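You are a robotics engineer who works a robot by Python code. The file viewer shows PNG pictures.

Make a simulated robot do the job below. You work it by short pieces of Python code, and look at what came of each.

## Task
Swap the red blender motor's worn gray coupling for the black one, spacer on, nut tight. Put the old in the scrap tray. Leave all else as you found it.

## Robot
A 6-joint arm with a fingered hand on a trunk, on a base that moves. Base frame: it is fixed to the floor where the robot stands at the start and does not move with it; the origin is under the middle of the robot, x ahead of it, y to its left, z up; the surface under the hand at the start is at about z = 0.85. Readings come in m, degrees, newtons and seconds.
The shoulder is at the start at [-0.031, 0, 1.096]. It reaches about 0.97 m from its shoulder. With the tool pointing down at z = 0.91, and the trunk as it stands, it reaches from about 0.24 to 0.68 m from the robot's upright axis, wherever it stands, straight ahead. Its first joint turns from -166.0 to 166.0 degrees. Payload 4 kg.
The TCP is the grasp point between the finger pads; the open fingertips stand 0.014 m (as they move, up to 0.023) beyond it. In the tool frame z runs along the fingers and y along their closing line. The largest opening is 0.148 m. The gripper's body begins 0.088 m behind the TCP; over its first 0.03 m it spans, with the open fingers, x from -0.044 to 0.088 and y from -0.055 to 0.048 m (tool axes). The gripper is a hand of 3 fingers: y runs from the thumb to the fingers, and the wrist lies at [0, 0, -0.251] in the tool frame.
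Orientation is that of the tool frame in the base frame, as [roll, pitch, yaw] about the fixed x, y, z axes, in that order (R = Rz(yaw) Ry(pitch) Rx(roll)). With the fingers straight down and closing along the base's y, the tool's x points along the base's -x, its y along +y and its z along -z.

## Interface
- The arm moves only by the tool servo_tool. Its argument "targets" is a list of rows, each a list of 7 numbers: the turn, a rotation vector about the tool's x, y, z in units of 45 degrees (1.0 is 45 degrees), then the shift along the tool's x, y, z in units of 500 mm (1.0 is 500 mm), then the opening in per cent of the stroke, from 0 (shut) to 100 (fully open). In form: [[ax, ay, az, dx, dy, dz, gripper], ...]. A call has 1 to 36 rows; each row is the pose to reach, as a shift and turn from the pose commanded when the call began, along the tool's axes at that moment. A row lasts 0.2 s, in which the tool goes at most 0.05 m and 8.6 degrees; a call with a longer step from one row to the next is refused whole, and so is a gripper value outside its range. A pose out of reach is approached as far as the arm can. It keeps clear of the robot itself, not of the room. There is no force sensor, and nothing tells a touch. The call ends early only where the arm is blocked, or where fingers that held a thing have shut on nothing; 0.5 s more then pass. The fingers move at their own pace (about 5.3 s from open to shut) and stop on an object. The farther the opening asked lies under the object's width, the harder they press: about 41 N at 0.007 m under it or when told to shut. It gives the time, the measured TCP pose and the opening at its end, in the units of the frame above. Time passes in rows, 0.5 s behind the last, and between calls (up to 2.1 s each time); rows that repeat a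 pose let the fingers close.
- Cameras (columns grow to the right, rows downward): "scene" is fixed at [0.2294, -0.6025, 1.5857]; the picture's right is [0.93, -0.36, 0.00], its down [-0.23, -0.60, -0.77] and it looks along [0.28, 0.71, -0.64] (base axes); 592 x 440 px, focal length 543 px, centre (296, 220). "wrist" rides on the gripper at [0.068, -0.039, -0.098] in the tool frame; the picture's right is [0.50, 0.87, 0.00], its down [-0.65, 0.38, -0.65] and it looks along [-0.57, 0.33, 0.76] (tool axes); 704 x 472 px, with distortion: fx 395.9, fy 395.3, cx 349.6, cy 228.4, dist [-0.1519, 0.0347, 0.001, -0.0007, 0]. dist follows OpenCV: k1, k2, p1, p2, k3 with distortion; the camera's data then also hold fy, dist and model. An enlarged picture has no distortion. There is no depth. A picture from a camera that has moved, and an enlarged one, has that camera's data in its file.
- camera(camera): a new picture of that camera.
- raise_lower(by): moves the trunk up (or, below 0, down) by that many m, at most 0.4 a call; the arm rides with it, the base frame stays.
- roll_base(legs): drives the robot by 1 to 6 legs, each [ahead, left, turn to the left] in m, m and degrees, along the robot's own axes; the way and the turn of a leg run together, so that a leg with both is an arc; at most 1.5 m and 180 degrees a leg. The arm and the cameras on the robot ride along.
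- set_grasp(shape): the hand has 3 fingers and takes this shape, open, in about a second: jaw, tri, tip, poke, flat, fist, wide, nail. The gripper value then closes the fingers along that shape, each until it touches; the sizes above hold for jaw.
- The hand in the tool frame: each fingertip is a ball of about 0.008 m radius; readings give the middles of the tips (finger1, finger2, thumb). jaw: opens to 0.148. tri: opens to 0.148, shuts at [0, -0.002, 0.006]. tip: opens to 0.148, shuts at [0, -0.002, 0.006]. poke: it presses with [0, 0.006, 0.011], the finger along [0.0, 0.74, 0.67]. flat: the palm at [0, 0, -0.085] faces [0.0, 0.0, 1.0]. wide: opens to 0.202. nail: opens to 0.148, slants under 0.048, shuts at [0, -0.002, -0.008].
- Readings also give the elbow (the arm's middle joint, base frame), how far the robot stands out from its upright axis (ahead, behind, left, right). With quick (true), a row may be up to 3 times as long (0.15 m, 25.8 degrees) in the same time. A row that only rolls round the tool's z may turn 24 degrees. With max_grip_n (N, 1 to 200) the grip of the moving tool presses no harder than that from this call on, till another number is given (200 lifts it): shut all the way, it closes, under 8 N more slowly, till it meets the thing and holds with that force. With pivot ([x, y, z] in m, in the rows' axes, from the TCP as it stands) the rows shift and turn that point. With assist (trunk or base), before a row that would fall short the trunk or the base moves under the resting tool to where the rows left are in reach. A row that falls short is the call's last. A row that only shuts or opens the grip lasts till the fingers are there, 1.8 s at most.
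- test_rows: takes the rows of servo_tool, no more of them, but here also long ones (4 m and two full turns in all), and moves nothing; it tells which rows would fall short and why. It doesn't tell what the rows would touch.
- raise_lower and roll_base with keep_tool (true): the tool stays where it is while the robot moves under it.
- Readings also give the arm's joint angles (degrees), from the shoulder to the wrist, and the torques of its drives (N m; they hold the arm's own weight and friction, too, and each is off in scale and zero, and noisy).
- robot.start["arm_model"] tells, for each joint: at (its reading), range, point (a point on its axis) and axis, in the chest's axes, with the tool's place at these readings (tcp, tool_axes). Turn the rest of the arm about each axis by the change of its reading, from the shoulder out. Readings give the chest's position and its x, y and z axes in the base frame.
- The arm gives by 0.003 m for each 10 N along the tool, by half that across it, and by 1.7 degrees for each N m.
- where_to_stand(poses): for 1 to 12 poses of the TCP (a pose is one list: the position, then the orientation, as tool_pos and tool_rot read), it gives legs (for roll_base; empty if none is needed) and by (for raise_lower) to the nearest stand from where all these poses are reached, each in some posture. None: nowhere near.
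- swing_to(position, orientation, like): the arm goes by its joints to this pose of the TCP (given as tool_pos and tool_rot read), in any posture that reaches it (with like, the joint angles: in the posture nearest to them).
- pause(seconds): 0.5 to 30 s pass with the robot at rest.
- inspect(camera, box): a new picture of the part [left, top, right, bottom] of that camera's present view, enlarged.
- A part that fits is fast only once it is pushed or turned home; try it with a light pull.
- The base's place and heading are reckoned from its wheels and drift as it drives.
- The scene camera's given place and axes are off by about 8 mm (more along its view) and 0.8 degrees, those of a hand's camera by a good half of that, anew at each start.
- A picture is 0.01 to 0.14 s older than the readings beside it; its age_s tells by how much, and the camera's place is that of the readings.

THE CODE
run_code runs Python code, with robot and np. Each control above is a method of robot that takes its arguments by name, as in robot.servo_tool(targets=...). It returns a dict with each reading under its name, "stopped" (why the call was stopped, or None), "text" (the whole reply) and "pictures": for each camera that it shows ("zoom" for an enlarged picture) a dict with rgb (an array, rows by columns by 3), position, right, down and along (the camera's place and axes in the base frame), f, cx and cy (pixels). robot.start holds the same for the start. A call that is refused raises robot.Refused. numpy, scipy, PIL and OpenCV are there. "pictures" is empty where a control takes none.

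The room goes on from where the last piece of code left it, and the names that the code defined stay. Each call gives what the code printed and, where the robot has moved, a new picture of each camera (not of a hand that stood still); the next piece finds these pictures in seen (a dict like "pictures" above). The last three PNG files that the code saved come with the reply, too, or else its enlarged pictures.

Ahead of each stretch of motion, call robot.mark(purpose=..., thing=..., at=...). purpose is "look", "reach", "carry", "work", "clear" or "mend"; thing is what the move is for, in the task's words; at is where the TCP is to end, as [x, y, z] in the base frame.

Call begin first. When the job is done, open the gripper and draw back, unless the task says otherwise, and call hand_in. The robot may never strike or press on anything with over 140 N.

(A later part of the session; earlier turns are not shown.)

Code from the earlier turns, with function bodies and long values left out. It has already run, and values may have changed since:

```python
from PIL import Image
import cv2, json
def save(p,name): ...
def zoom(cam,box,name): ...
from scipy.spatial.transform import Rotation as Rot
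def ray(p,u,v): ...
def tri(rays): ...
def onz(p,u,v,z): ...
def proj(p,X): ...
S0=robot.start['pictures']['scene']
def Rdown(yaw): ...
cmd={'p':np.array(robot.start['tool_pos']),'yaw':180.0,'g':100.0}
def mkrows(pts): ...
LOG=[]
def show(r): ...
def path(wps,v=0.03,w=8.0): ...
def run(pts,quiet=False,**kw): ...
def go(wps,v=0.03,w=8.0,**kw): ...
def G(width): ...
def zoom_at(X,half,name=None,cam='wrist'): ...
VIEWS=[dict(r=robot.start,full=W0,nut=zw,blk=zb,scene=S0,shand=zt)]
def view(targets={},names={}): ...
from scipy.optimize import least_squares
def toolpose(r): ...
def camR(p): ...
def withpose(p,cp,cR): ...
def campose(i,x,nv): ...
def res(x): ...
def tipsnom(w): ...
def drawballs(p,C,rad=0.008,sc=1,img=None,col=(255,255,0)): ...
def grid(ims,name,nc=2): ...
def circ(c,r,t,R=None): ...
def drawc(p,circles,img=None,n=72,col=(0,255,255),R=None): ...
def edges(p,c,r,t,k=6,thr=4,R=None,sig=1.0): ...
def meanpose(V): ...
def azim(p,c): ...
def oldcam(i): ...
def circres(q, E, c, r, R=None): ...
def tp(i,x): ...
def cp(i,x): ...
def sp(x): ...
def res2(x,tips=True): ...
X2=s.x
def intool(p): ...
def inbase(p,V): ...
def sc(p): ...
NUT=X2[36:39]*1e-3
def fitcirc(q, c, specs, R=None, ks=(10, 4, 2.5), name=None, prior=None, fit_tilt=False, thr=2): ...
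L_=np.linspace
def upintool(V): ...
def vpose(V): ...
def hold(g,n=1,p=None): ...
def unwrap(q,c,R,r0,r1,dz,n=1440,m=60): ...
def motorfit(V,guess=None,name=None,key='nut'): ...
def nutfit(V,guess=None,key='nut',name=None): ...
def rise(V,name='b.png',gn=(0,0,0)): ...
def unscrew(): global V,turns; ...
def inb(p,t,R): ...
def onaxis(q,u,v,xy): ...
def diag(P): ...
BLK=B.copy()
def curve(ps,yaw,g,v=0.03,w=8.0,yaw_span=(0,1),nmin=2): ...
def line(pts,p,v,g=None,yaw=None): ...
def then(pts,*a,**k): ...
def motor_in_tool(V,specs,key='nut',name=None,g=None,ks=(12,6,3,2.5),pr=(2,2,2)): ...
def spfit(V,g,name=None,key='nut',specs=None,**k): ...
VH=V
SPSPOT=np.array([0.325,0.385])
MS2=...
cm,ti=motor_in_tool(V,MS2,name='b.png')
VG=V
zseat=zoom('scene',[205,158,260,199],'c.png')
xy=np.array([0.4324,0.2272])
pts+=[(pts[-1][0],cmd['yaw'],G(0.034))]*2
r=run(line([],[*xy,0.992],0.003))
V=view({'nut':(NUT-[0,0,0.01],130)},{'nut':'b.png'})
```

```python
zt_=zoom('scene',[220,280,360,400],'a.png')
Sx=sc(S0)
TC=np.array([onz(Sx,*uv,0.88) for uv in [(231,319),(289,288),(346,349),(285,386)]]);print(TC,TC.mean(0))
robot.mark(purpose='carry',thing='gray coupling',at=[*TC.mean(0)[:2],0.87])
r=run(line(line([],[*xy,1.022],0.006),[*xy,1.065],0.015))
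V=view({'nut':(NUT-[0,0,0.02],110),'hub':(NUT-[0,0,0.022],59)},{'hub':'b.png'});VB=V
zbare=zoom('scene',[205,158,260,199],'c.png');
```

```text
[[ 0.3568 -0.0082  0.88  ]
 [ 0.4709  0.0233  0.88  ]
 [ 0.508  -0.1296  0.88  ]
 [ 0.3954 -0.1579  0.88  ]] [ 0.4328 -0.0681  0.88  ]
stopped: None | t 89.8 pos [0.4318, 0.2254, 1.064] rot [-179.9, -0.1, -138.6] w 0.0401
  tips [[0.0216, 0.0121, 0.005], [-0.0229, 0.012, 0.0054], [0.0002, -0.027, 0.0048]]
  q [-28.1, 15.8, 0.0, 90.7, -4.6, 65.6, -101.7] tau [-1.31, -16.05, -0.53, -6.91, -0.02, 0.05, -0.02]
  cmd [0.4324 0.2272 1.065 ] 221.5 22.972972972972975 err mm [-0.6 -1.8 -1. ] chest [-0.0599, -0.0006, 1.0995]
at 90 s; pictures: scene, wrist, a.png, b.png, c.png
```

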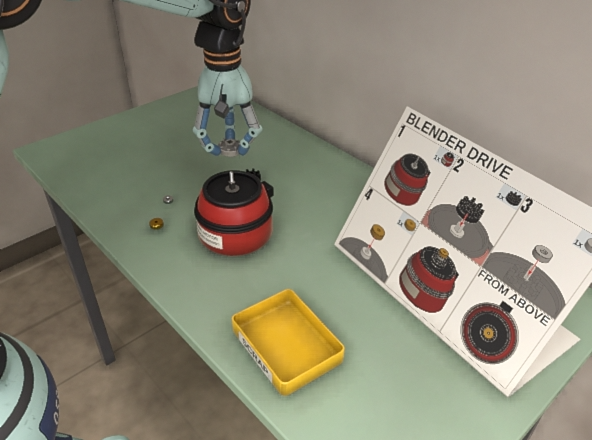

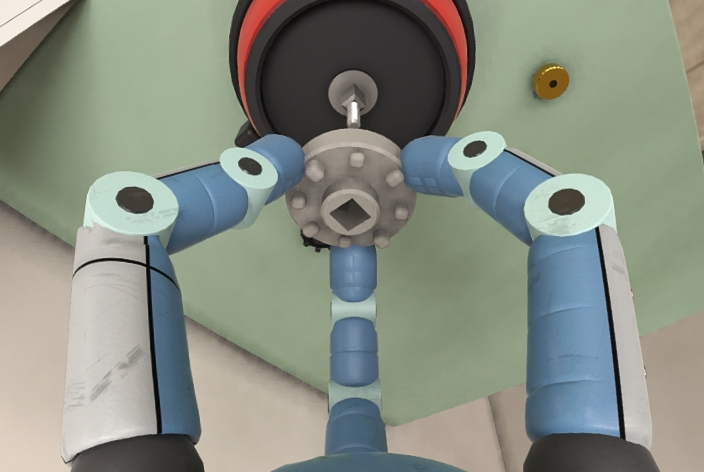

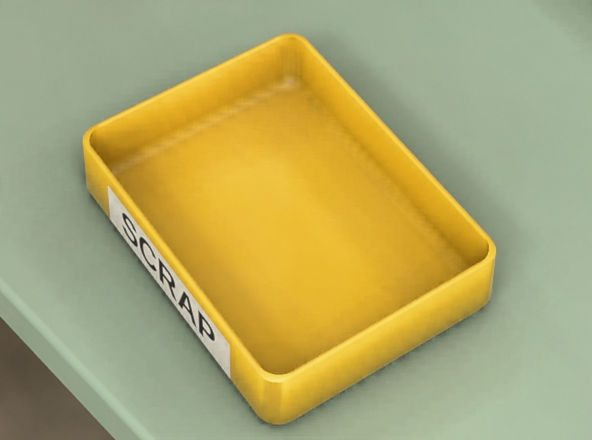

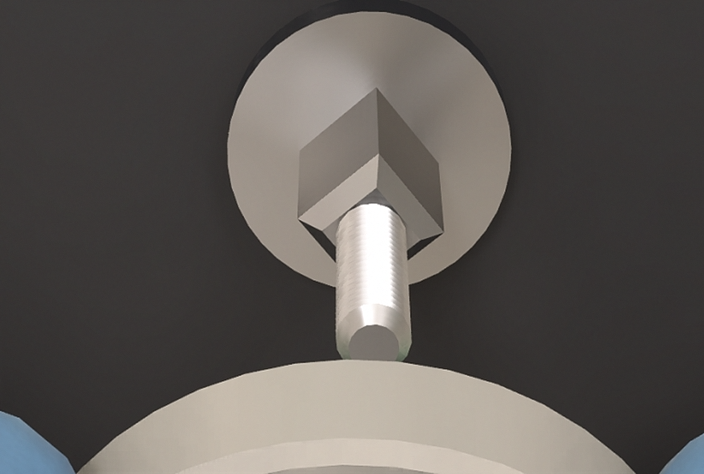

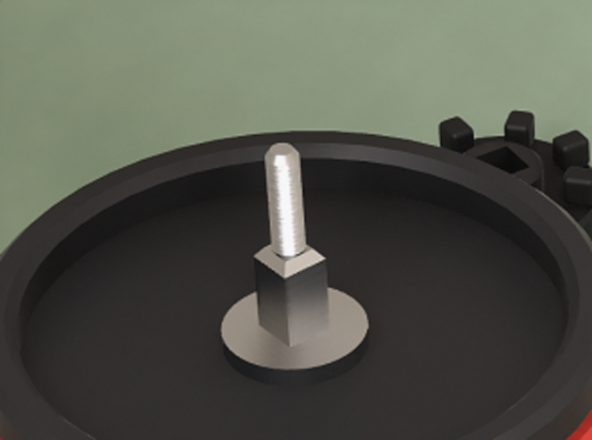

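```python
t,R=vpose(VB)
cmB,tiB=motor_in_tool(VB,[(0.05667,-0.03684,np.r_[L_(1.4,2.0,15),L_(-2.0,-1.4,15)]),(0.002,-0.002,L_(-2,2,12))],name='c.png')
q=inb(VB['hub'],tiB,R)
for pts_ in ([(298,218),(379,153),(443,232)],[(300,152),(377,87),(438,164)]):
    m=onaxis(q,*(np.array(pts_[0])+pts_[2])/2,NUT)[0];C=np.array([onz(q,*p,m[2]) for p in pts_]);m=(C[0]+C[2])/2;d=C-m
    print(m,np.linalg.norm(d,axis=1)*1e3*np.sqrt(2),np.degrees(np.arctan2(d[:,1],d[:,0]))%90)
t,R=vpose(VH);q=inbase(VH['hub'],VH);C=np.array([onz(q,*p,0.9813) for p in [(263,201),(370,121),(456,217)]]);d=C-(C[0]+C[2])/2
print('gray hole',np.linalg.norm(d,axis=1)*1e3*np.sqrt(2),np.degrees(np.arctan2(d[:,1],d[:,0]))%90)
def rect(c,a,hx,hy,z):
    P=[(x,s*hy) for x in L_(-hx,hx,20) for s in(-1,1)]+[(s*hx,y) for y in L_(-hy,hy,25) for s in(-1,1)]
    return Rot.from_euler('z',a,degrees=True).apply(np.c_[P,np.zeros(len(P))])+[*c,z]
P=rect((0.4328,-0.0681),14.3,0.062,0.081,0.88);ims=[]
for q in (withpose(VIEWS[1]['full'],*cp(1,X2)),withpose(VIEWS[2]['tray'],*cp(2,X2)),sc(zt_)):
    im=q['rgb'].copy()
    for u,v in proj(q,P): cv2.circle(im,(int(round(u)),int(round(v))),1,(0,0,255),-1)
    ims.append(im[:440,:592])
grid(ims,'a.png',3)
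```

```text
fit [-0.8724  0.4639 59.6016] [] n [27, 12] med 0.23
 read [0.4329 0.2263 1.0645] implied tool [0.4326 0.2262 1.0639] minus cmd (mm) [ 0.2287 -0.9986 -1.0873]
[0.4329 0.2272 0.9793] [8.9169 9.0178 8.9169] [65.6708 65.4907 65.6708]
[0.4329 0.2272 0.9648] [8.9547 9.2109 8.9547] [66.3451 65.6119 66.3451]
gray hole [9.7103 9.6142 9.7103] [66.1832 66.1409 66.1832]
at 90 s; pictures: c.png, a.png
```

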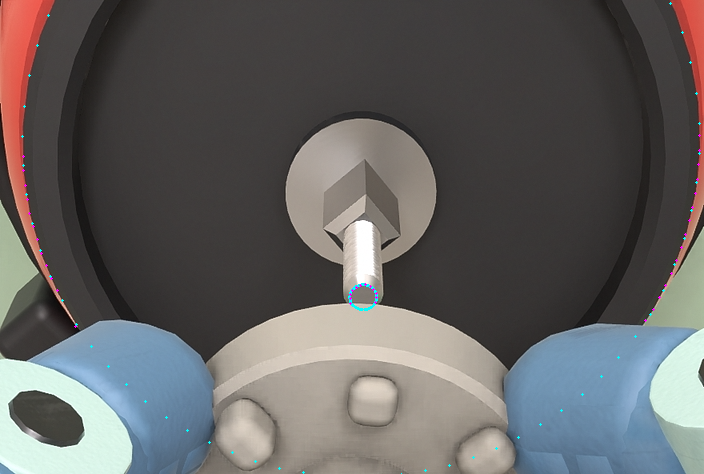

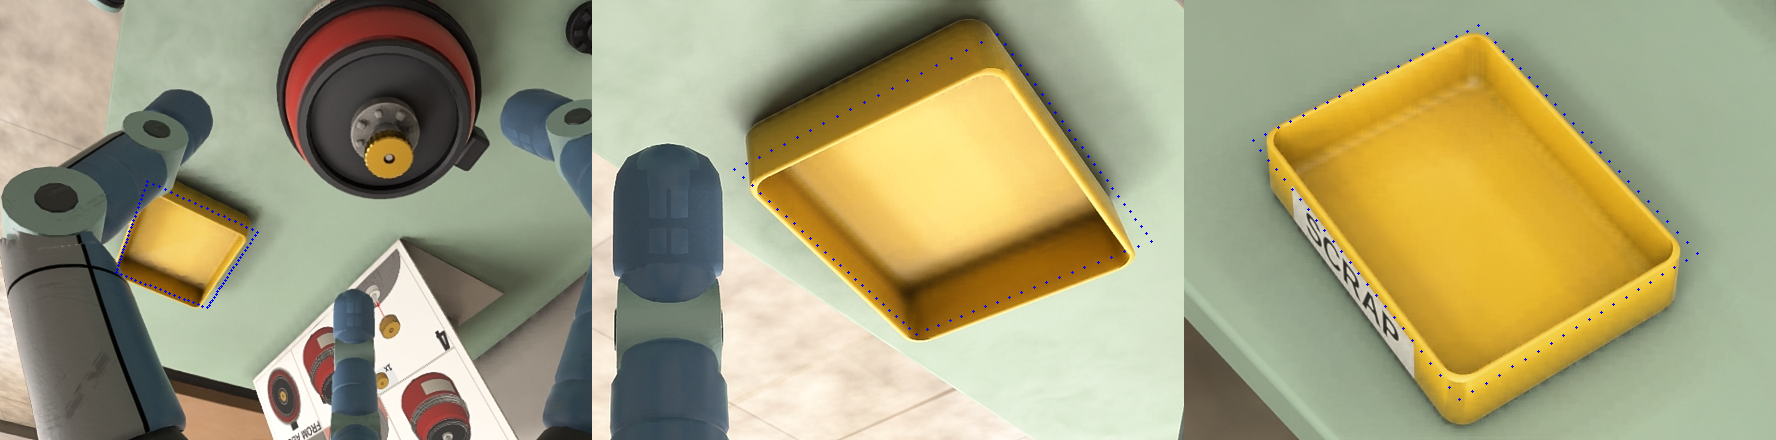

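```python
SQ=65.8
q2=withpose(VIEWS[2]['tray'],*cp(2,X2))
T=[tri([ray(sc(zt_),*a),ray(q2,*b)]) for a,b in zip([(84,135),(291,34),(496,250),(274,381)],[(157,186),(407,69),(542,262),(326,341)])]
for x in T: print(x)
TC=np.array([x[0] for x in T]);tc=TC.mean(0);print(tc,np.linalg.norm(TC[0]-TC[1]),np.linalg.norm(TC[1]-TC[2]))
TS=tc[:2]+0.010*np.array([np.cos(np.radians(14)),np.sin(np.radians(14))])
robot.mark(purpose='carry',thing='gray coupling',at=[*TS,0.869])
pts=curve([[0.434,0.12,1.055],[0.436,0.0,1.01],[TS[0],TS[1]+0.012,0.96],[*TS,0.925]],224,cmd['g'],v=0.035)
pts=line(pts,[*TS,0.91],0.015)
r=run(pts)
V=view()
im=V['full']['rgb'].copy()
for u,v in proj(inbase(V['full'],V),rect(tc[:2],14.3,0.060,0.080,tc[2])): cv2.circle(im,(int(round(u)),int(round(v))),1,(0,0,255),-1)
Image.fromarray(im).save('a.png')
```

```text
(array([ 0.358 , -0.0102,  0.8871]), [np.float64(0.0007054379447191489), np.float64(0.0007054379447191962)])
(array([0.4682, 0.0146, 0.887 ]), [np.float64(0.0013017123215274139), np.float64(0.0013017123215276153)])
(array([ 0.5027, -0.1328,  0.8881]), [np.float64(0.000596906879777463), np.float64(0.0005969068797772301)])
(array([ 0.3936, -0.1582,  0.8867]), [np.float64(3.8592116512294034e-05), np.float64(3.85921165122798e-05)])
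[ 0.4306 -0.0716  0.8872] 0.11301675026318833 0.1514490183041475
stopped: None | t 92.4 pos [0.4417, -0.0682, 0.9107] rot [179.8, 0.0, -136.1] w 0.0401
  tips [[0.022, 0.0109, 0.0053], [-0.0219, 0.0116, 0.0056], [0.0001, -0.0283, 0.0049]]
  q [8.6, 21.9, 0.0, 108.5, 2.2, 40.9, -144.1] tau [0.63, -16.41, -0.38, -5.39, -0.07, -0.17, -0.03]
  cmd [ 0.4403 -0.0692  0.91  ] 224.0 22.972972972972975 err mm [1.3685 1.0181 0.7   ] chest [-0.0599, -0.0006, 1.0995]
at 92 s; pictures: scene, wrist, a.png
```

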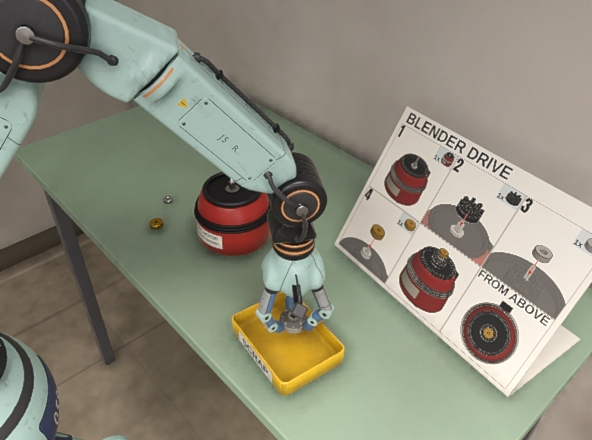

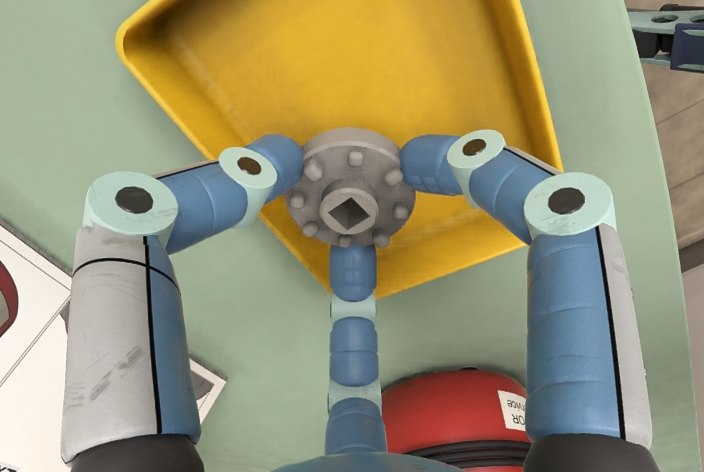

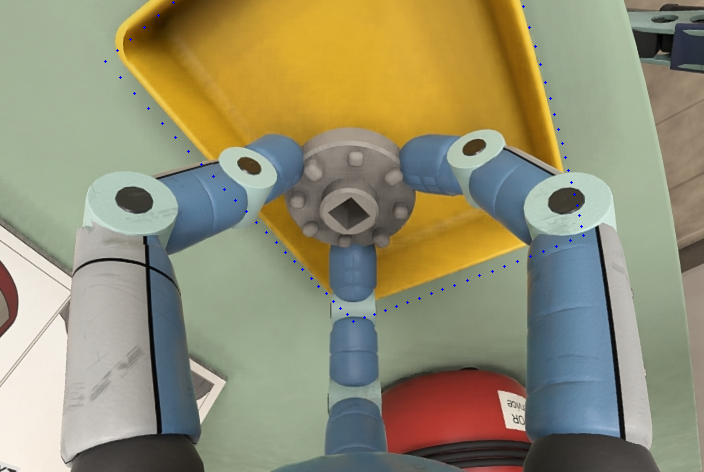

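```python
pts=line([],[*TS,0.878],0.012);pts=line(pts,[*TS,0.869],0.003)
r=run(pts)
robot.mark(purpose='clear',thing='gray coupling',at=[*TS,0.92])
pts=hold(G(0.053),1);pts=line(pts,[*TS,0.89],0.011);pts=line(pts,[*TS,0.92],0.03)
r=run(pts)
V=view();save(V['full'],'a.png')
bxy=BLK[:2]-[0.0007,0.0]
robot.mark(purpose='reach',thing='black coupling',at=[*bxy,0.867])
pts=curve([[0.445,-0.03,0.99],[0.462,0.10,1.042],[0.49,0.27,1.04],[0.516,0.38,0.99],[*bxy,0.93]],213.9,G(0.056),v=0.04)
pts=line(pts,[*bxy,0.90],0.012)
tr=robot.test_rows(targets=mkrows(pts))['text'];print(tr.split('time:')[0])
if 'every row is in reach' in tr:
    r=run(pts)
    V=view({'nut':(BLK,100)},{'nut':'b.png'})
```

```text
stopped: None | t 93.9 pos [0.4421, -0.0681, 0.8683] rot [179.8, 0.0, -136.1] w 0.0401
  tips [[0.022, 0.0109, 0.0053], [-0.0219, 0.0116, 0.0056], [0.0001, -0.0283, 0.0049]]
  q [8.5, 26.4, 0.0, 109.5, 2.4, 35.4, -144.2] tau [0.02, -16.52, -0.43, -4.73, -0.1, -0.17, 0.0]
  cmd [ 0.4403 -0.0692  0.869 ] 224.0 22.972972972972975 err mm [ 1.7685  1.1181 -0.7   ] chest [-0.0599, -0.0006, 1.0995]
stopped: None | t 96.0 pos [0.4406, -0.0706, 0.9196] rot [180.0, -0.1, -136.1] w 0.0554
  tips [[0.0297, 0.0179, 0.0052], [-0.0299, 0.0168, 0.0048], [0.0001, -0.0351, 0.0056]]
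  q [8.8, 20.9, 0.0, 108.2, 2.2, 42.1, -144.2] tau [0.22, -15.67, -0.42, -5.5, 0.01, -0.09, -0.1]
  cmd [ 0.4403 -0.0692  0.92  ] 224.0 35.810810810810814 err mm [ 0.2685 -1.3819 -0.4   ] chest [-0.0598, -0.0006, 1.0995]
every row is in reach
fingertips at the last pose, as now bent (base frame): [[0.488, 0.396, 0.895], [0.538, 0.429, 0.895], [0.542, 0.369, 0.894]]
stopped: None | t 100.0 pos [0.5226, 0.3989, 0.9017] rot [-179.9, 0.2, -146.1] w 0.057
  tips [[0.0304, 0.0168, 0.0043], [-0.0312, 0.0182, 0.005], [-0.0001, -0.0359, 0.0061]]
  q [-36.6, 53.8, 0.0, 50.6, -5.9, 68.3, -85.5] tau [-2.38, -24.59, -0.6, -7.22, -0.04, -0.09, 0.0]
  cmd [0.5219 0.3987 0.9   ] 213.9 37.83783783783784 err mm [0.6897 0.1962 1.7   ] chest [-0.0598, -0.0005, 1.0995]
at 100 s; pictures: scene, wrist, a.png, b.png
```

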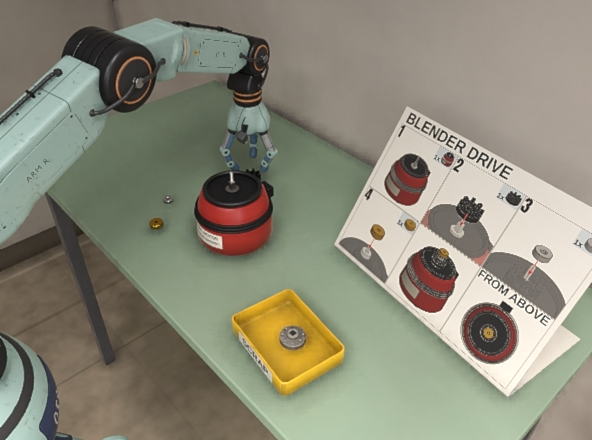

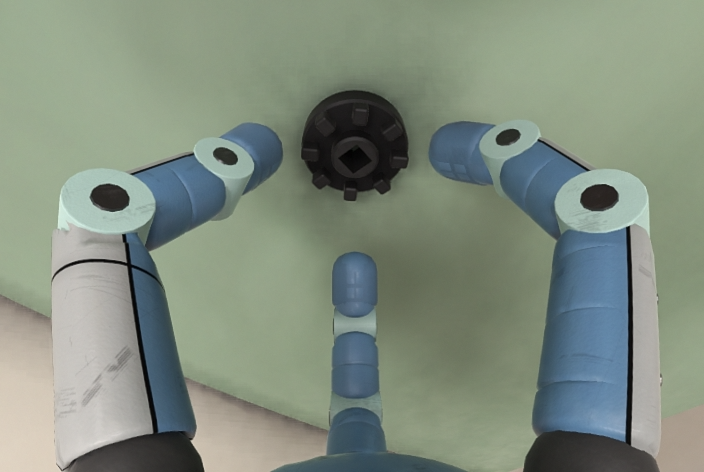

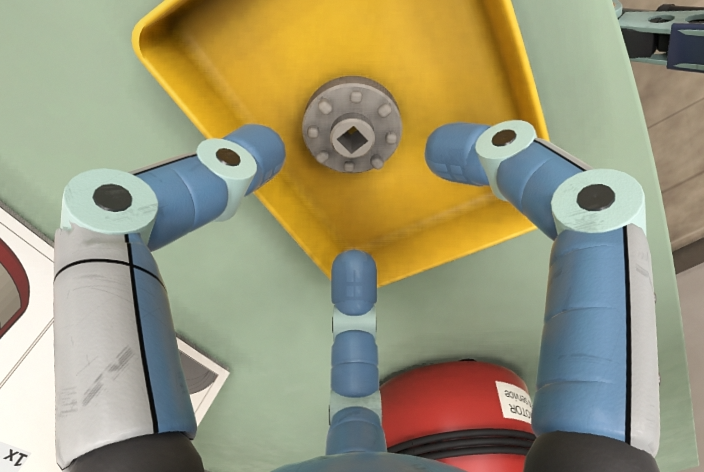

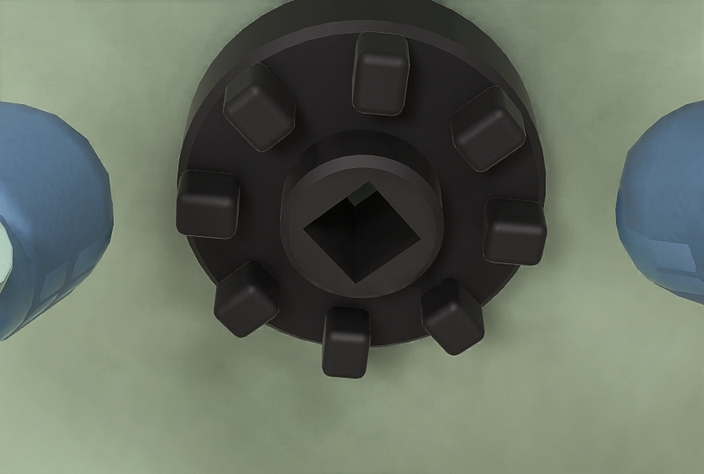

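```python
t,R=vpose(V);V['w']=zoom_at(BLK-[0,0,0.006],120);q=intool(V['nut'])
P=[(303,229),(368,181),(421,239),(356,283)]
g=onz(q,*diag(P),0.0315)
BS=[(0.0219,-0.0172,L_(-1.1,1.1,30)),(0.0219,-0.0068,np.r_[L_(1.8,2.0,5),L_(2.5,2.8,6),L_(-2.1,-1.85,5),L_(-2.95,-2.65,6)]),(0.0219,-0.0068,L_(-0.8,0.8,20))]
cb=fitcirc(intool(V['w']),g,BS,R=R.inv(),ks=(6,3,2.5),name='a.png',prior=(g,[2,2,2]),thr=1)
C=np.array([onz(q,*p,cb[2]) for p in P]);d=R.apply(C-C.mean(0));print(C.mean(0)*1e3,np.linalg.norm(d,axis=1)*1e3*np.sqrt(2),np.degrees(np.arctan2(d[:,1],d[:,0]))%90)
print(t,t+R.apply(cb),R.apply(cb)*1e3)
```

```text
fit [-1.7404  1.1454 35.5454] [] n [30, 18, 0] med 0.51
[-2.1484  1.5042 35.5454] [9.7765 9.7838 9.8445 9.6824] [58.7658 59.0089 58.1763 58.6117]
[0.5235 0.3983 0.9003] [0.5245 0.4002 0.8648] [  0.9412   1.9081 -35.5428]
at 100 s; pictures: a.png
```

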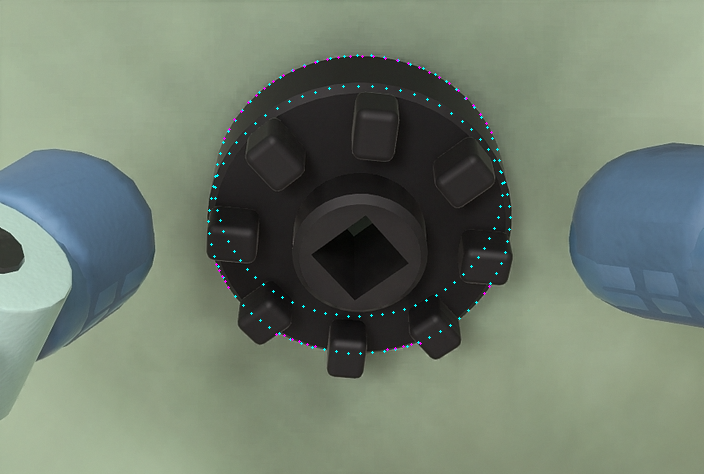

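```python
def bright(p,k=3.0):
    q=dict(p);q['rgb']=np.clip(p['rgb'].astype(float)*k,0,255).astype(np.uint8);return q
qw=intool(V['w'])
c1=fitcirc(qw,onz(qw,360,259,0.0335)+[0,0,0.0075],[(0.0219,0,np.r_[L_(1.8,2.0,5),L_(2.5,2.8,6),L_(-2.1,-1.85,5),L_(-2.95,-2.65,6),L_(-0.8,0.8,20)])],R=R.inv(),ks=(4,3,2.5),name='a.png',thr=0.5)
c2=fitcirc(q,onz(q,*diag(P),0.0335),[(0.0087,0,L_(-2.2,2.2,40))],R=R.inv(),ks=(4,3,2.5),name='b.png',thr=0.5)
up=R.inv().apply([0,0,1]);m=tri([ray(q,*diag(P)),(c1,up)]);print(m[0]*1e3,m[1])
C=np.array([onz(q,*p,m[0][2]) for p in P]);d=R.apply(C-C.mean(0));print(np.linalg.norm(d,axis=1)*1e3*np.sqrt(2))
E=edges(qw,cb-up*0.0172,0.0219,L_(-1,1,30)+np.radians(243.9),k=4,R=R.inv())
s=least_squares(lambda x:circres(qw,E,c1+up*x[0]*1e-3,0.0219,R.inv()),[-10.]);print(s.x,np.abs(s.fun).mean())
print(t+R.apply(m[0]),R.apply(m[0])*1e3)
```

```text
fit [-0.8758  0.6896 41.1478] [] n [39] med 0.06
fit [-2.9506  1.956  37.1393] [] n [38] med 0.18
[-0.8946  0.6783 33.0131] [np.float64(1.0919033562920921e-05), np.float64(1.0919033562930384e-05)]
[9.5964 9.6036 9.6632 9.5041]
[-8.9591] 0.12961224872193314
[0.524  0.3993 0.8673] [  0.4914   1.0488 -33.0119]
at 100 s; pictures: a.png, b.png
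```

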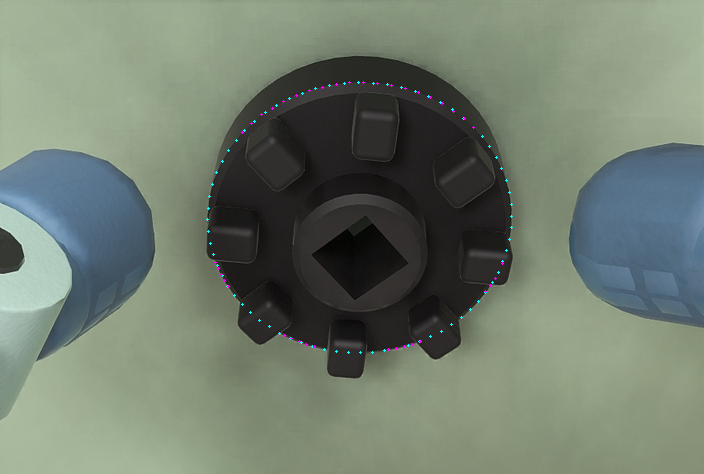

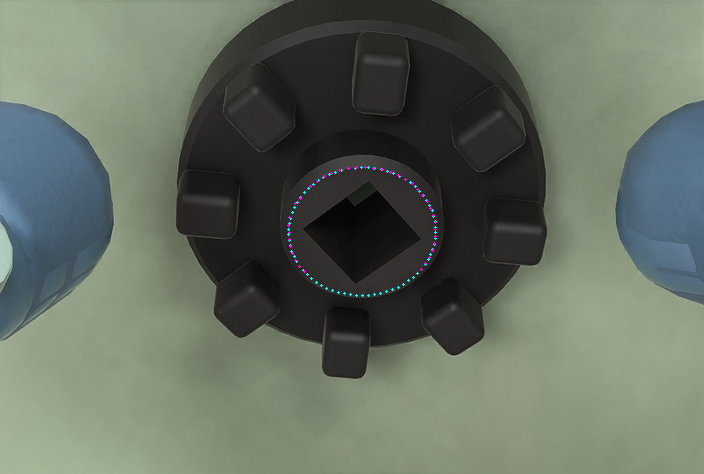

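```python
b=cmd['p']+[0.0005,0.0010,-0.0356]
robot.mark(purpose='reach',thing='black coupling',at=list(b))
pts=line([],b+[0,0,0.006],0.01,g=G(0.053));pts=line(pts,b,0.003)
pts+=[(b,cmd['yaw'],G(0.034))]*2
r=run(pts,max_grip_n=12)
robot.mark(purpose='carry',thing='black coupling',at=[0.4324,0.2272,0.979])
r=run(line(line([],b+[0,0,0.012],0.006),b+[0,0,0.045],0.017))
V=view({'nut':(cmd['p']-[0,0,0.002],120)},{'nut':'b.png'})
RIMB=[(0.0219,0,np.r_[L_(1.8,2.0,5),L_(2.45,2.65,6),L_(-2.1,-1.85,5),L_(-0.7,0.7,20)])]
t,R=vpose(V);qw=intool(V['nut'])
c1=fitcirc(qw,[0,0,0.0055],RIMB,R=R.inv(),ks=(8,4,2.5),name='a.png',thr=0.5)
```

```text
stopped: None | t 102.4 pos [0.5232, 0.3979, 0.8656] rot [-179.9, 0.3, -146.1] w 0.0377
  tips [[0.0222, 0.0132, 0.0041], [-0.0232, 0.0132, 0.0045], [0.0006, -0.025, 0.0063]]
  q [-36.2, 56.4, 0.0, 51.4, -6.0, 64.7, -85.5] tau [-1.88, -22.76, -0.53, -6.78, -0.04, 0.13, -0.02]
  cmd [0.5224 0.3997 0.8644] 213.9 22.972972972972975 err mm [ 0.7897 -1.8038  1.2   ] chest [-0.06, -0.0007, 1.0995]
stopped: None | t 103.7 pos [0.522, 0.3983, 0.9095] rot [-179.9, 0.2, -146.1] w 0.0381
  tips [[0.0222, 0.0132, 0.0041], [-0.0232, 0.0132, 0.0045], [0.0006, -0.025, 0.0063]]
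  q [-36.7, 53.4, 0.0, 50.1, -5.9, 69.2, -85.5] tau [-1.79, -23.49, -0.13, -7.56, 0.0, 0.03, -0.07]
  cmd [0.5224 0.3997 0.9094] 213.9 22.972972972972975 err mm [-0.4103 -1.4038  0.1   ] chest [-0.0599, -0.0006, 1.0995]
fit [-0.4156  0.623   5.5424] [] n [29] med 0.38
at 104 s; pictures: scene, wrist, b.png, a.png
```

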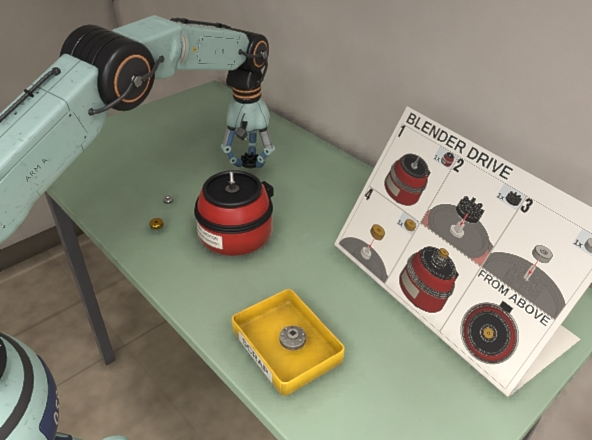

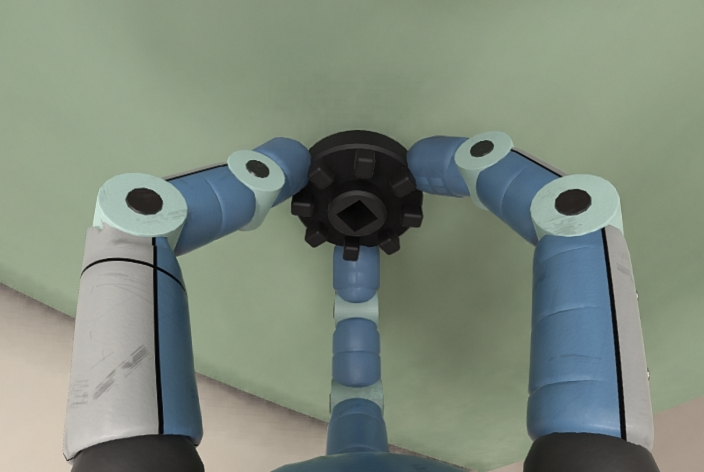

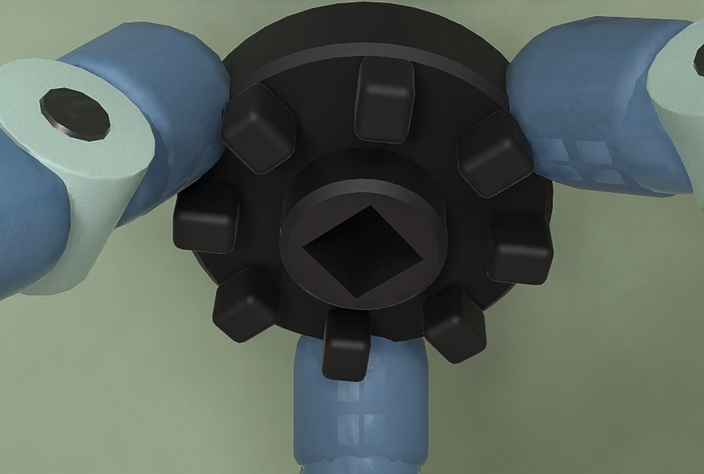

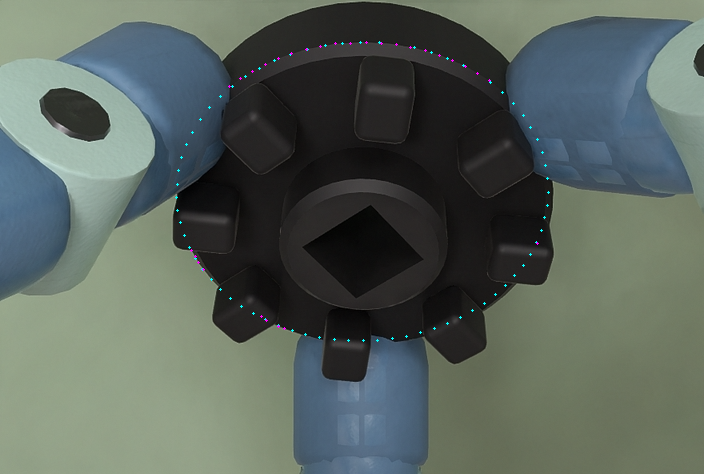

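```python
xy=np.array([0.4324,0.2270])
pts=curve([[0.518,0.39,0.97],[0.495,0.345,1.04],[0.455,0.27,1.07],[xy[0]+0.003,xy[1]+0.006,1.072]],221,cmd['g'],v=0.028)
pts=line(pts,[*xy,1.066],0.004)
r=run(pts)
V=view({'nut':(NUT-[0,0,0.02],110),'hub':(NUT-[0,0,0.022],59),'held':(cmd['p']-[0,0,0.002],120)},{'hub':'c.png','held':'b.png'})
cm,ti=motor_in_tool(V,[(0.05667,-0.03684,np.r_[L_(1.4,2.0,15),L_(-2.0,-1.4,15)]),(0.002,-0.002,L_(-2,2,12))],name='a.png')
t,R=vpose(V);qw=intool(V['held'])
c1=fitcirc(qw,c1,RIMB+[(0.0219,-0.00896,L_(-0.7,0.7,20))],R=R.inv(),ks=(4,2.5),thr=0.5)
```

```text
stopped: None | t 106.5 pos [0.4343, 0.2273, 1.0663] rot [179.7, 0.0, -139.0] w 0.0382
  tips [[0.0234, 0.0132, 0.0047], [-0.0225, 0.0127, 0.005], [0.0006, -0.025, 0.0063]]
  q [-28.1, 15.8, 0.0, 90.1, -4.4, 66.2, -101.4] tau [-0.9, -15.78, -0.24, -7.08, -0.04, -0.03, -0.03]
  cmd [0.4324 0.227  1.066 ] 221.0 22.972972972972975 err mm [1.9 0.3 0.3] chest [-0.0599, -0.0006, 1.0995]
fit [ 1.6045 -0.2613 59.5963] [] n [18, 5] med 0.31
 read [0.4345 0.2272 1.0666] implied tool [0.4342 0.2282 1.0639] minus cmd (mm) [ 1.8293  1.2272 -2.093 ]
fit [-0.2087  0.3533  5.2658] [] n [33, 20] med 0.59
at 107 s; pictures: scene, wrist, c.png, b.png, a.png
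```

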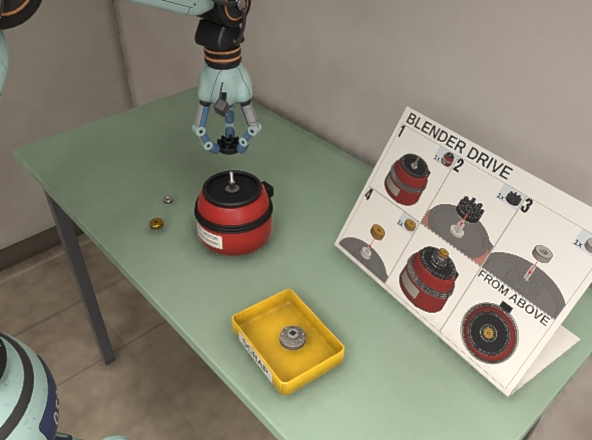

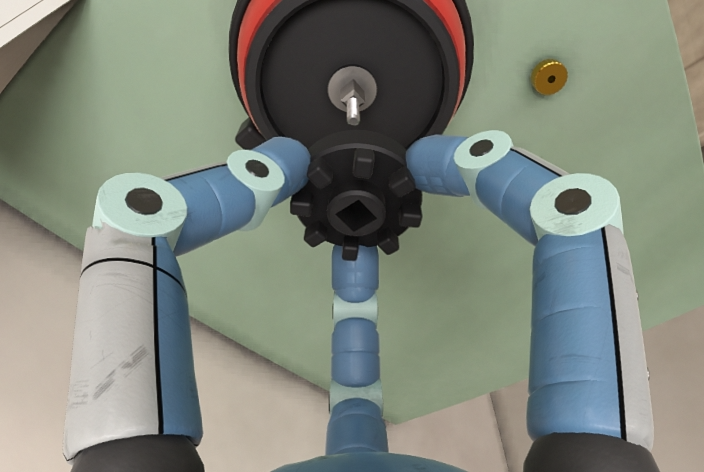

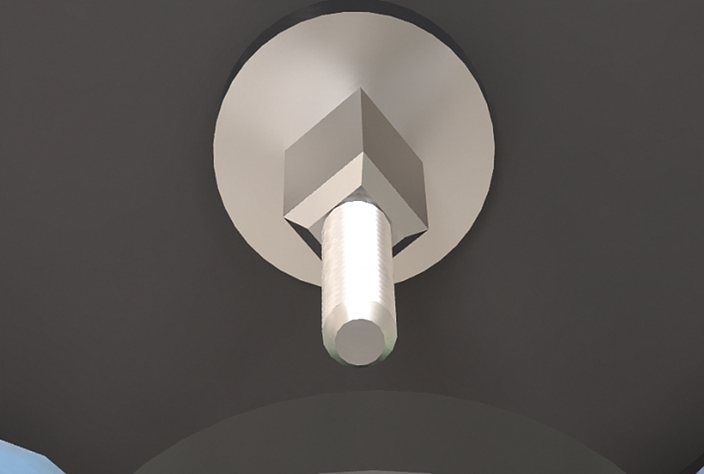

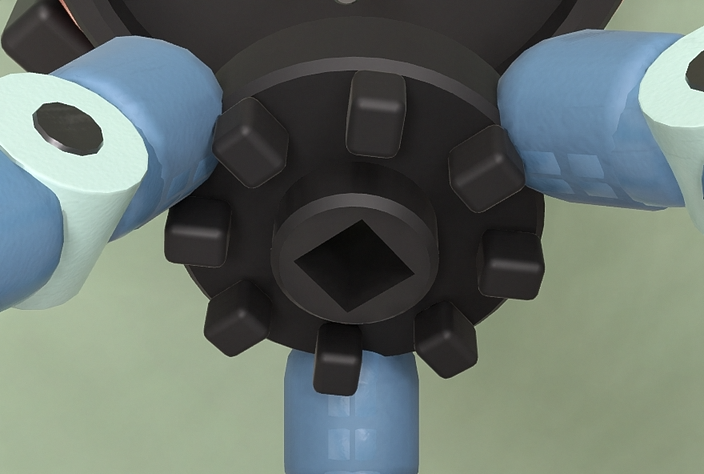

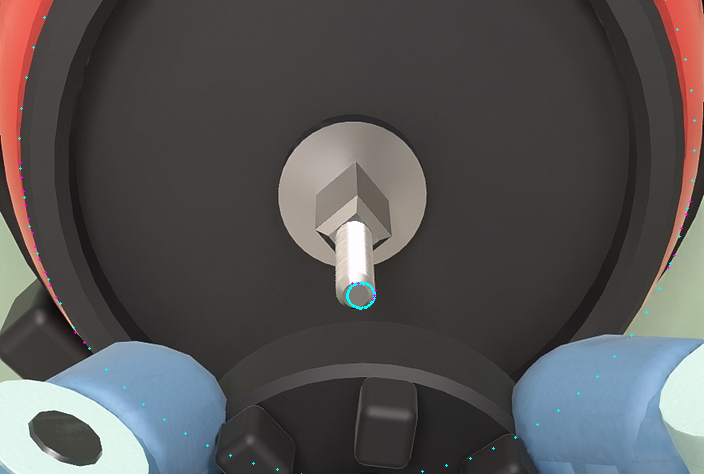

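```python
def calib_r(q,c,r,t,k=8,thr=1,both=False):
    for kk in (k,3):
        E=edges(q,c,r,np.array(t)+azim(q,c),k=kk,thr=thr)
        s=least_squares(lambda x:circres(q,E,c+[0,0,x[1]*1e-3 if both else 0],x[0]*1e-3),[r*1e3,0.],loss='cauchy');r=s.x[0]*1e-3
        if both: c=c+[0,0,s.x[1]*1e-3]
    print('r',r*1e3,'z',c[2],len(E),np.median(abs(s.fun)));return r,c[2]
rc,zc=calib_r(inb(VB['hub'],tiB,vpose(VB)[1]),np.array([*NUT[:2],0.9648]),0.013,L_(-2.5,2.5,50),both=True)
COL=[(rc,zc-NUT[2],L_(-2.5,2.5,50)),(0.002,-0.002,L_(-2,2,16))]
g=onz(intool(V['hub']),360,342,0.064)-[0,0,0.002]
cm,ti=motor_in_tool(V,COL,key='hub',name='a.png',g=g,ks=(8,4,2.5))
q=inb(V['hub'],ti,R);C=np.array([onz(q,*p,0.9793) for p in [(284,217),(363,151),(429,230)]]);d=C-(C[0]+C[2])/2;print('shaft',np.degrees(np.arctan2(d[:,1],d[:,0]))%90)
HELD=[(0.0219,0,np.r_[L_(1.35,1.45,3),L_(1.8,2.0,5),L_(2.5,2.65,6),L_(-2.1,-1.85,5),L_(-0.7,0.7,20)]),(0.0219,-0.00896,L_(-0.7,0.7,20)),(0.00843,0.00813,L_(0,6.2,40))]
c1=fitcirc(qw,c1,HELD,R=R.inv(),ks=(5,3,2.5),thr=0.5,fit_tilt=True,name='b.png')
P=[(294,261),(362,219),(415,273),(348,311)]
C=np.array([onz(qw,*p,c1[2]-0.00813) for p in P]);d=R.apply(C-C.mean(0));print(C.mean(0)*1e3,np.linalg.norm(d,axis=1)*1e3*np.sqrt(2),np.degrees(np.arctan2(d[:,1],d[:,0]))%90)
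print('held rel tool (base axes)',R.apply(c1)*1e3,'shaft rel held',R.apply(cm-c1)*1e3)
```

```text
r 12.984308556305706 z 0.964381006287356 50 0.24130489114915554
fit [ 0.0715 -0.2102 62.3603] [] n [50, 16] med 0.03
 read [0.4345 0.2272 1.0666] implied tool [0.4331 0.2272 1.0667] minus cmd (mm) [0.7163 0.1746 0.6721]
shaft [65.6654 66.6171 65.6654]
fit [0.4    0.0818 3.9381] [0.7921 2.2537] n [33, 20, 36] med 0.27
[ 0.4135 -0.1737 -4.1919] [9.6351 9.4615 9.6517 9.3723] [63.9763 65.0902 63.4481 65.002 ]
held rel tool (base axes) [-0.3703 -0.1891 -3.9374] shaft rel held [  0.2208   0.1692 -58.4232]
at 107 s; pictures: a.png, b.png
```

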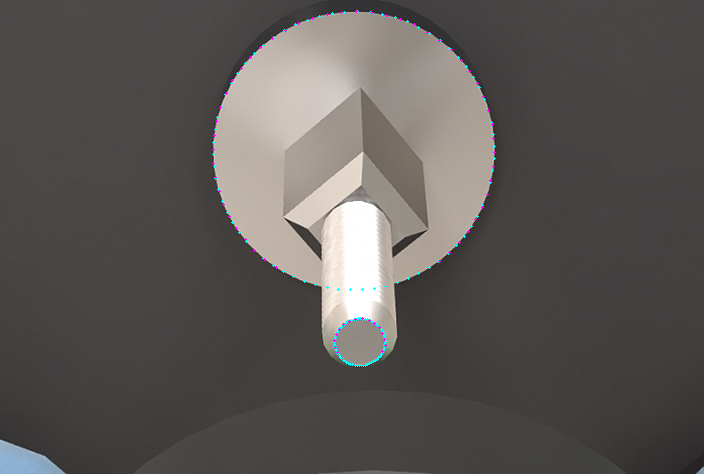

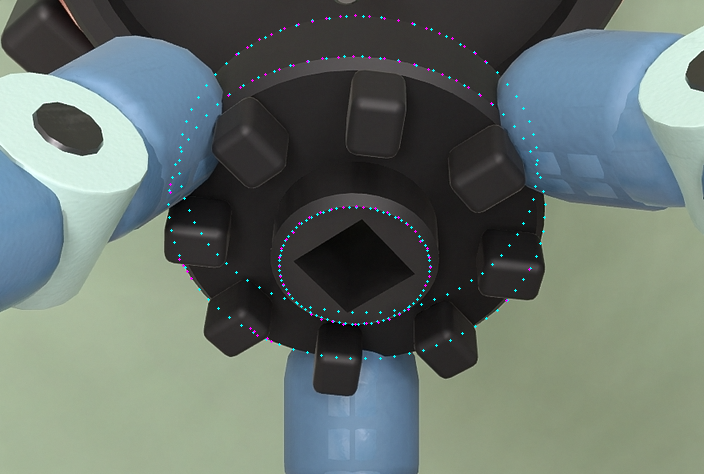

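```python
xy=np.array([0.4326,0.2271])
pts=line([],[*xy,1.024],0.014,yaw=222.5);pts=line(pts,[*xy,0.999],0.005)
r=run(pts)
V=view({'nut':(cmd['p']-[0,0,0.002],130)},{'nut':'c.png'})
cm,ti=motor_in_tool(V,[(0.05667,-0.03684,np.r_[L_(2.3,2.6,15),L_(3.7,4.0,15)]),(0.002,-0.002,L_(0,6.2,16))],name='a.png')
t,R=vpose(V);qw=intool(V['nut'])
c1=fitcirc(qw,c1,HELD,R=R.inv(),ks=(5,3,2.5),thr=0.5,fit_tilt=True,name='b.png')
print('shaft rel held',R.apply(cm-c1)*1e3)
zoom('scene',[205,158,260,199],'c.png');
```

```text
stopped: None | t 108.7 pos [0.4343, 0.226, 0.9995] rot [-180.0, 0.1, -137.8] w 0.0382
  tips [[0.0234, 0.0132, 0.0047], [-0.0225, 0.0127, 0.005], [0.0006, -0.025, 0.0063]]
  q [-27.5, 19.9, 0.0, 95.7, -5.0, 56.5, -102.3] tau [-1.13, -16.05, -0.22, -6.83, 0.0, -0.14, 0.01]
  cmd [0.4326 0.2271 0.999 ] 222.5 22.972972972972975 err mm [ 1.7 -1.1  0.5] chest [-0.0599, -0.0006, 1.0995]
fit [ 0.0032  1.4716 -4.0121] [] n [30, 15] med 0.27
 read [0.4353 0.2274 0.9989] implied tool [0.434  0.2261 1.0003] minus cmd (mm) [ 1.3645 -1.0385  1.3025]
fit [0.3671 0.0877 3.9245] [0.7496 1.9292] n [32, 17, 35] med 0.27
shaft rel held [-0.6723  1.2816  7.9336]
at 109 s; pictures: scene, wrist, a.png, b.png, c.png
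```

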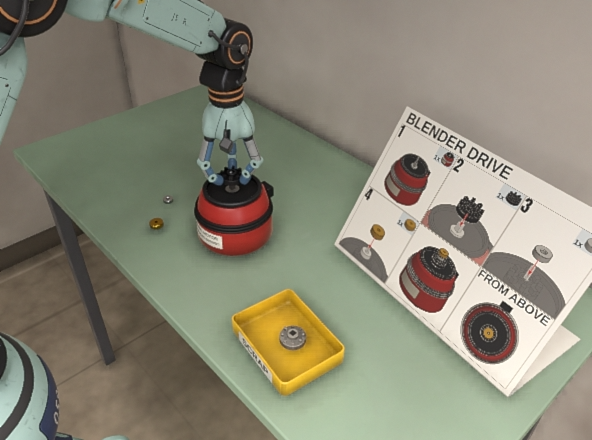

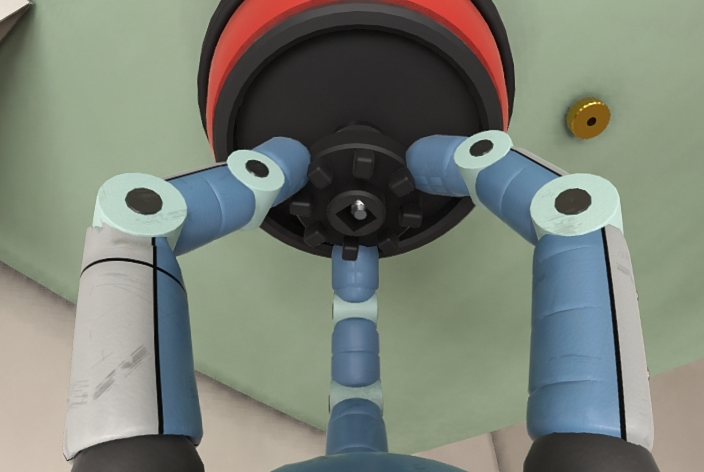

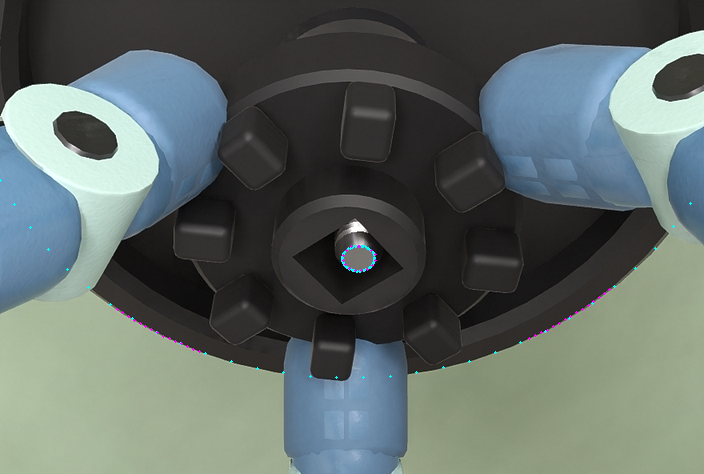

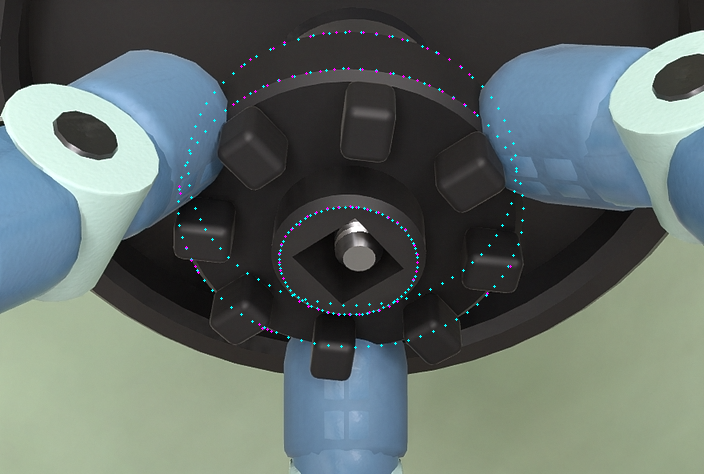

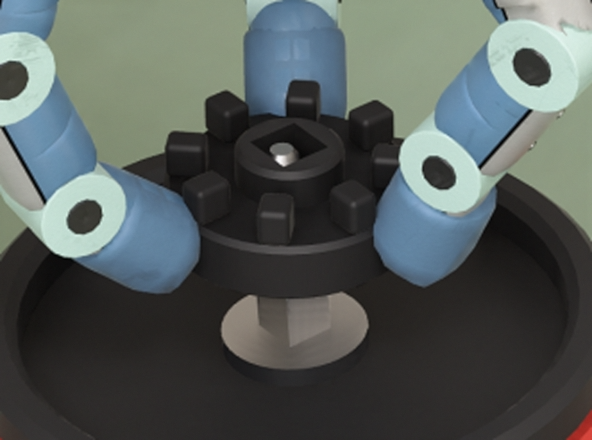

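```python
xy=np.array([0.4322,0.2280])
robot.mark(purpose='work',thing='black coupling',at=[*xy,0.9768])
pts=line([],[*xy,0.9965],0.003);pts=line(pts,[*xy,0.9768],0.002)
r=run(pts)
V=view({'nut':(cmd['p']+[0,0,0.005],130)})
cm,ti=motor_in_tool(V,[(0.05667,-0.03684,np.r_[L_(2.5,2.8,15),L_(3.5,3.8,15)]),(0.002,-0.002,L_(0,6.2,16))],name='a.png')
t,R=vpose(V);qw=intool(V['nut'])
c1=fitcirc(qw,c1,HELD,R=R.inv(),ks=(8,5,3,2.5),thr=0.5,fit_tilt=True,name='b.png')
print('shaft rel held',R.apply(cm-c1)*1e3)
z_=zoom('scene',[205,158,260,199],'c.png');grid([zseat['rgb'],z_['rgb']],'c.png')
```

```text
stopped: None | t 111.2 pos [0.4338, 0.2265, 0.9773] rot [-179.9, 0.2, -137.8] w 0.0387
  tips [[0.0234, 0.0132, 0.0047], [-0.0225, 0.0127, 0.005], [-0.0003, -0.0255, 0.0065]]
  q [-27.5, 21.3, 0.0, 97.3, -5.2, 53.4, -102.0] tau [-0.87, -15.36, -0.34, -4.72, -0.05, 0.0, -0.08]
  cmd [0.4322 0.228  0.9768] 222.5 22.972972972972975 err mm [ 1.6 -1.5  0.5] chest [-0.0602, -0.0007, 1.0995]
fit [  0.413   -0.5569 -26.5382] [] n [30, 16] med 0.24
 read [0.4335 0.2282 0.9782] implied tool [0.433  0.2278 0.9778] minus cmd (mm) [ 0.7574 -0.1668  0.9729]
fit [ 0.218  -0.2017  4.0514] [0.8227 1.6813] n [27, 11, 30] med 0.22
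shaft rel held [ 0.0262 -0.3808 30.5899]
at 111 s; pictures: scene, wrist, a.png, b.png, c.png
```

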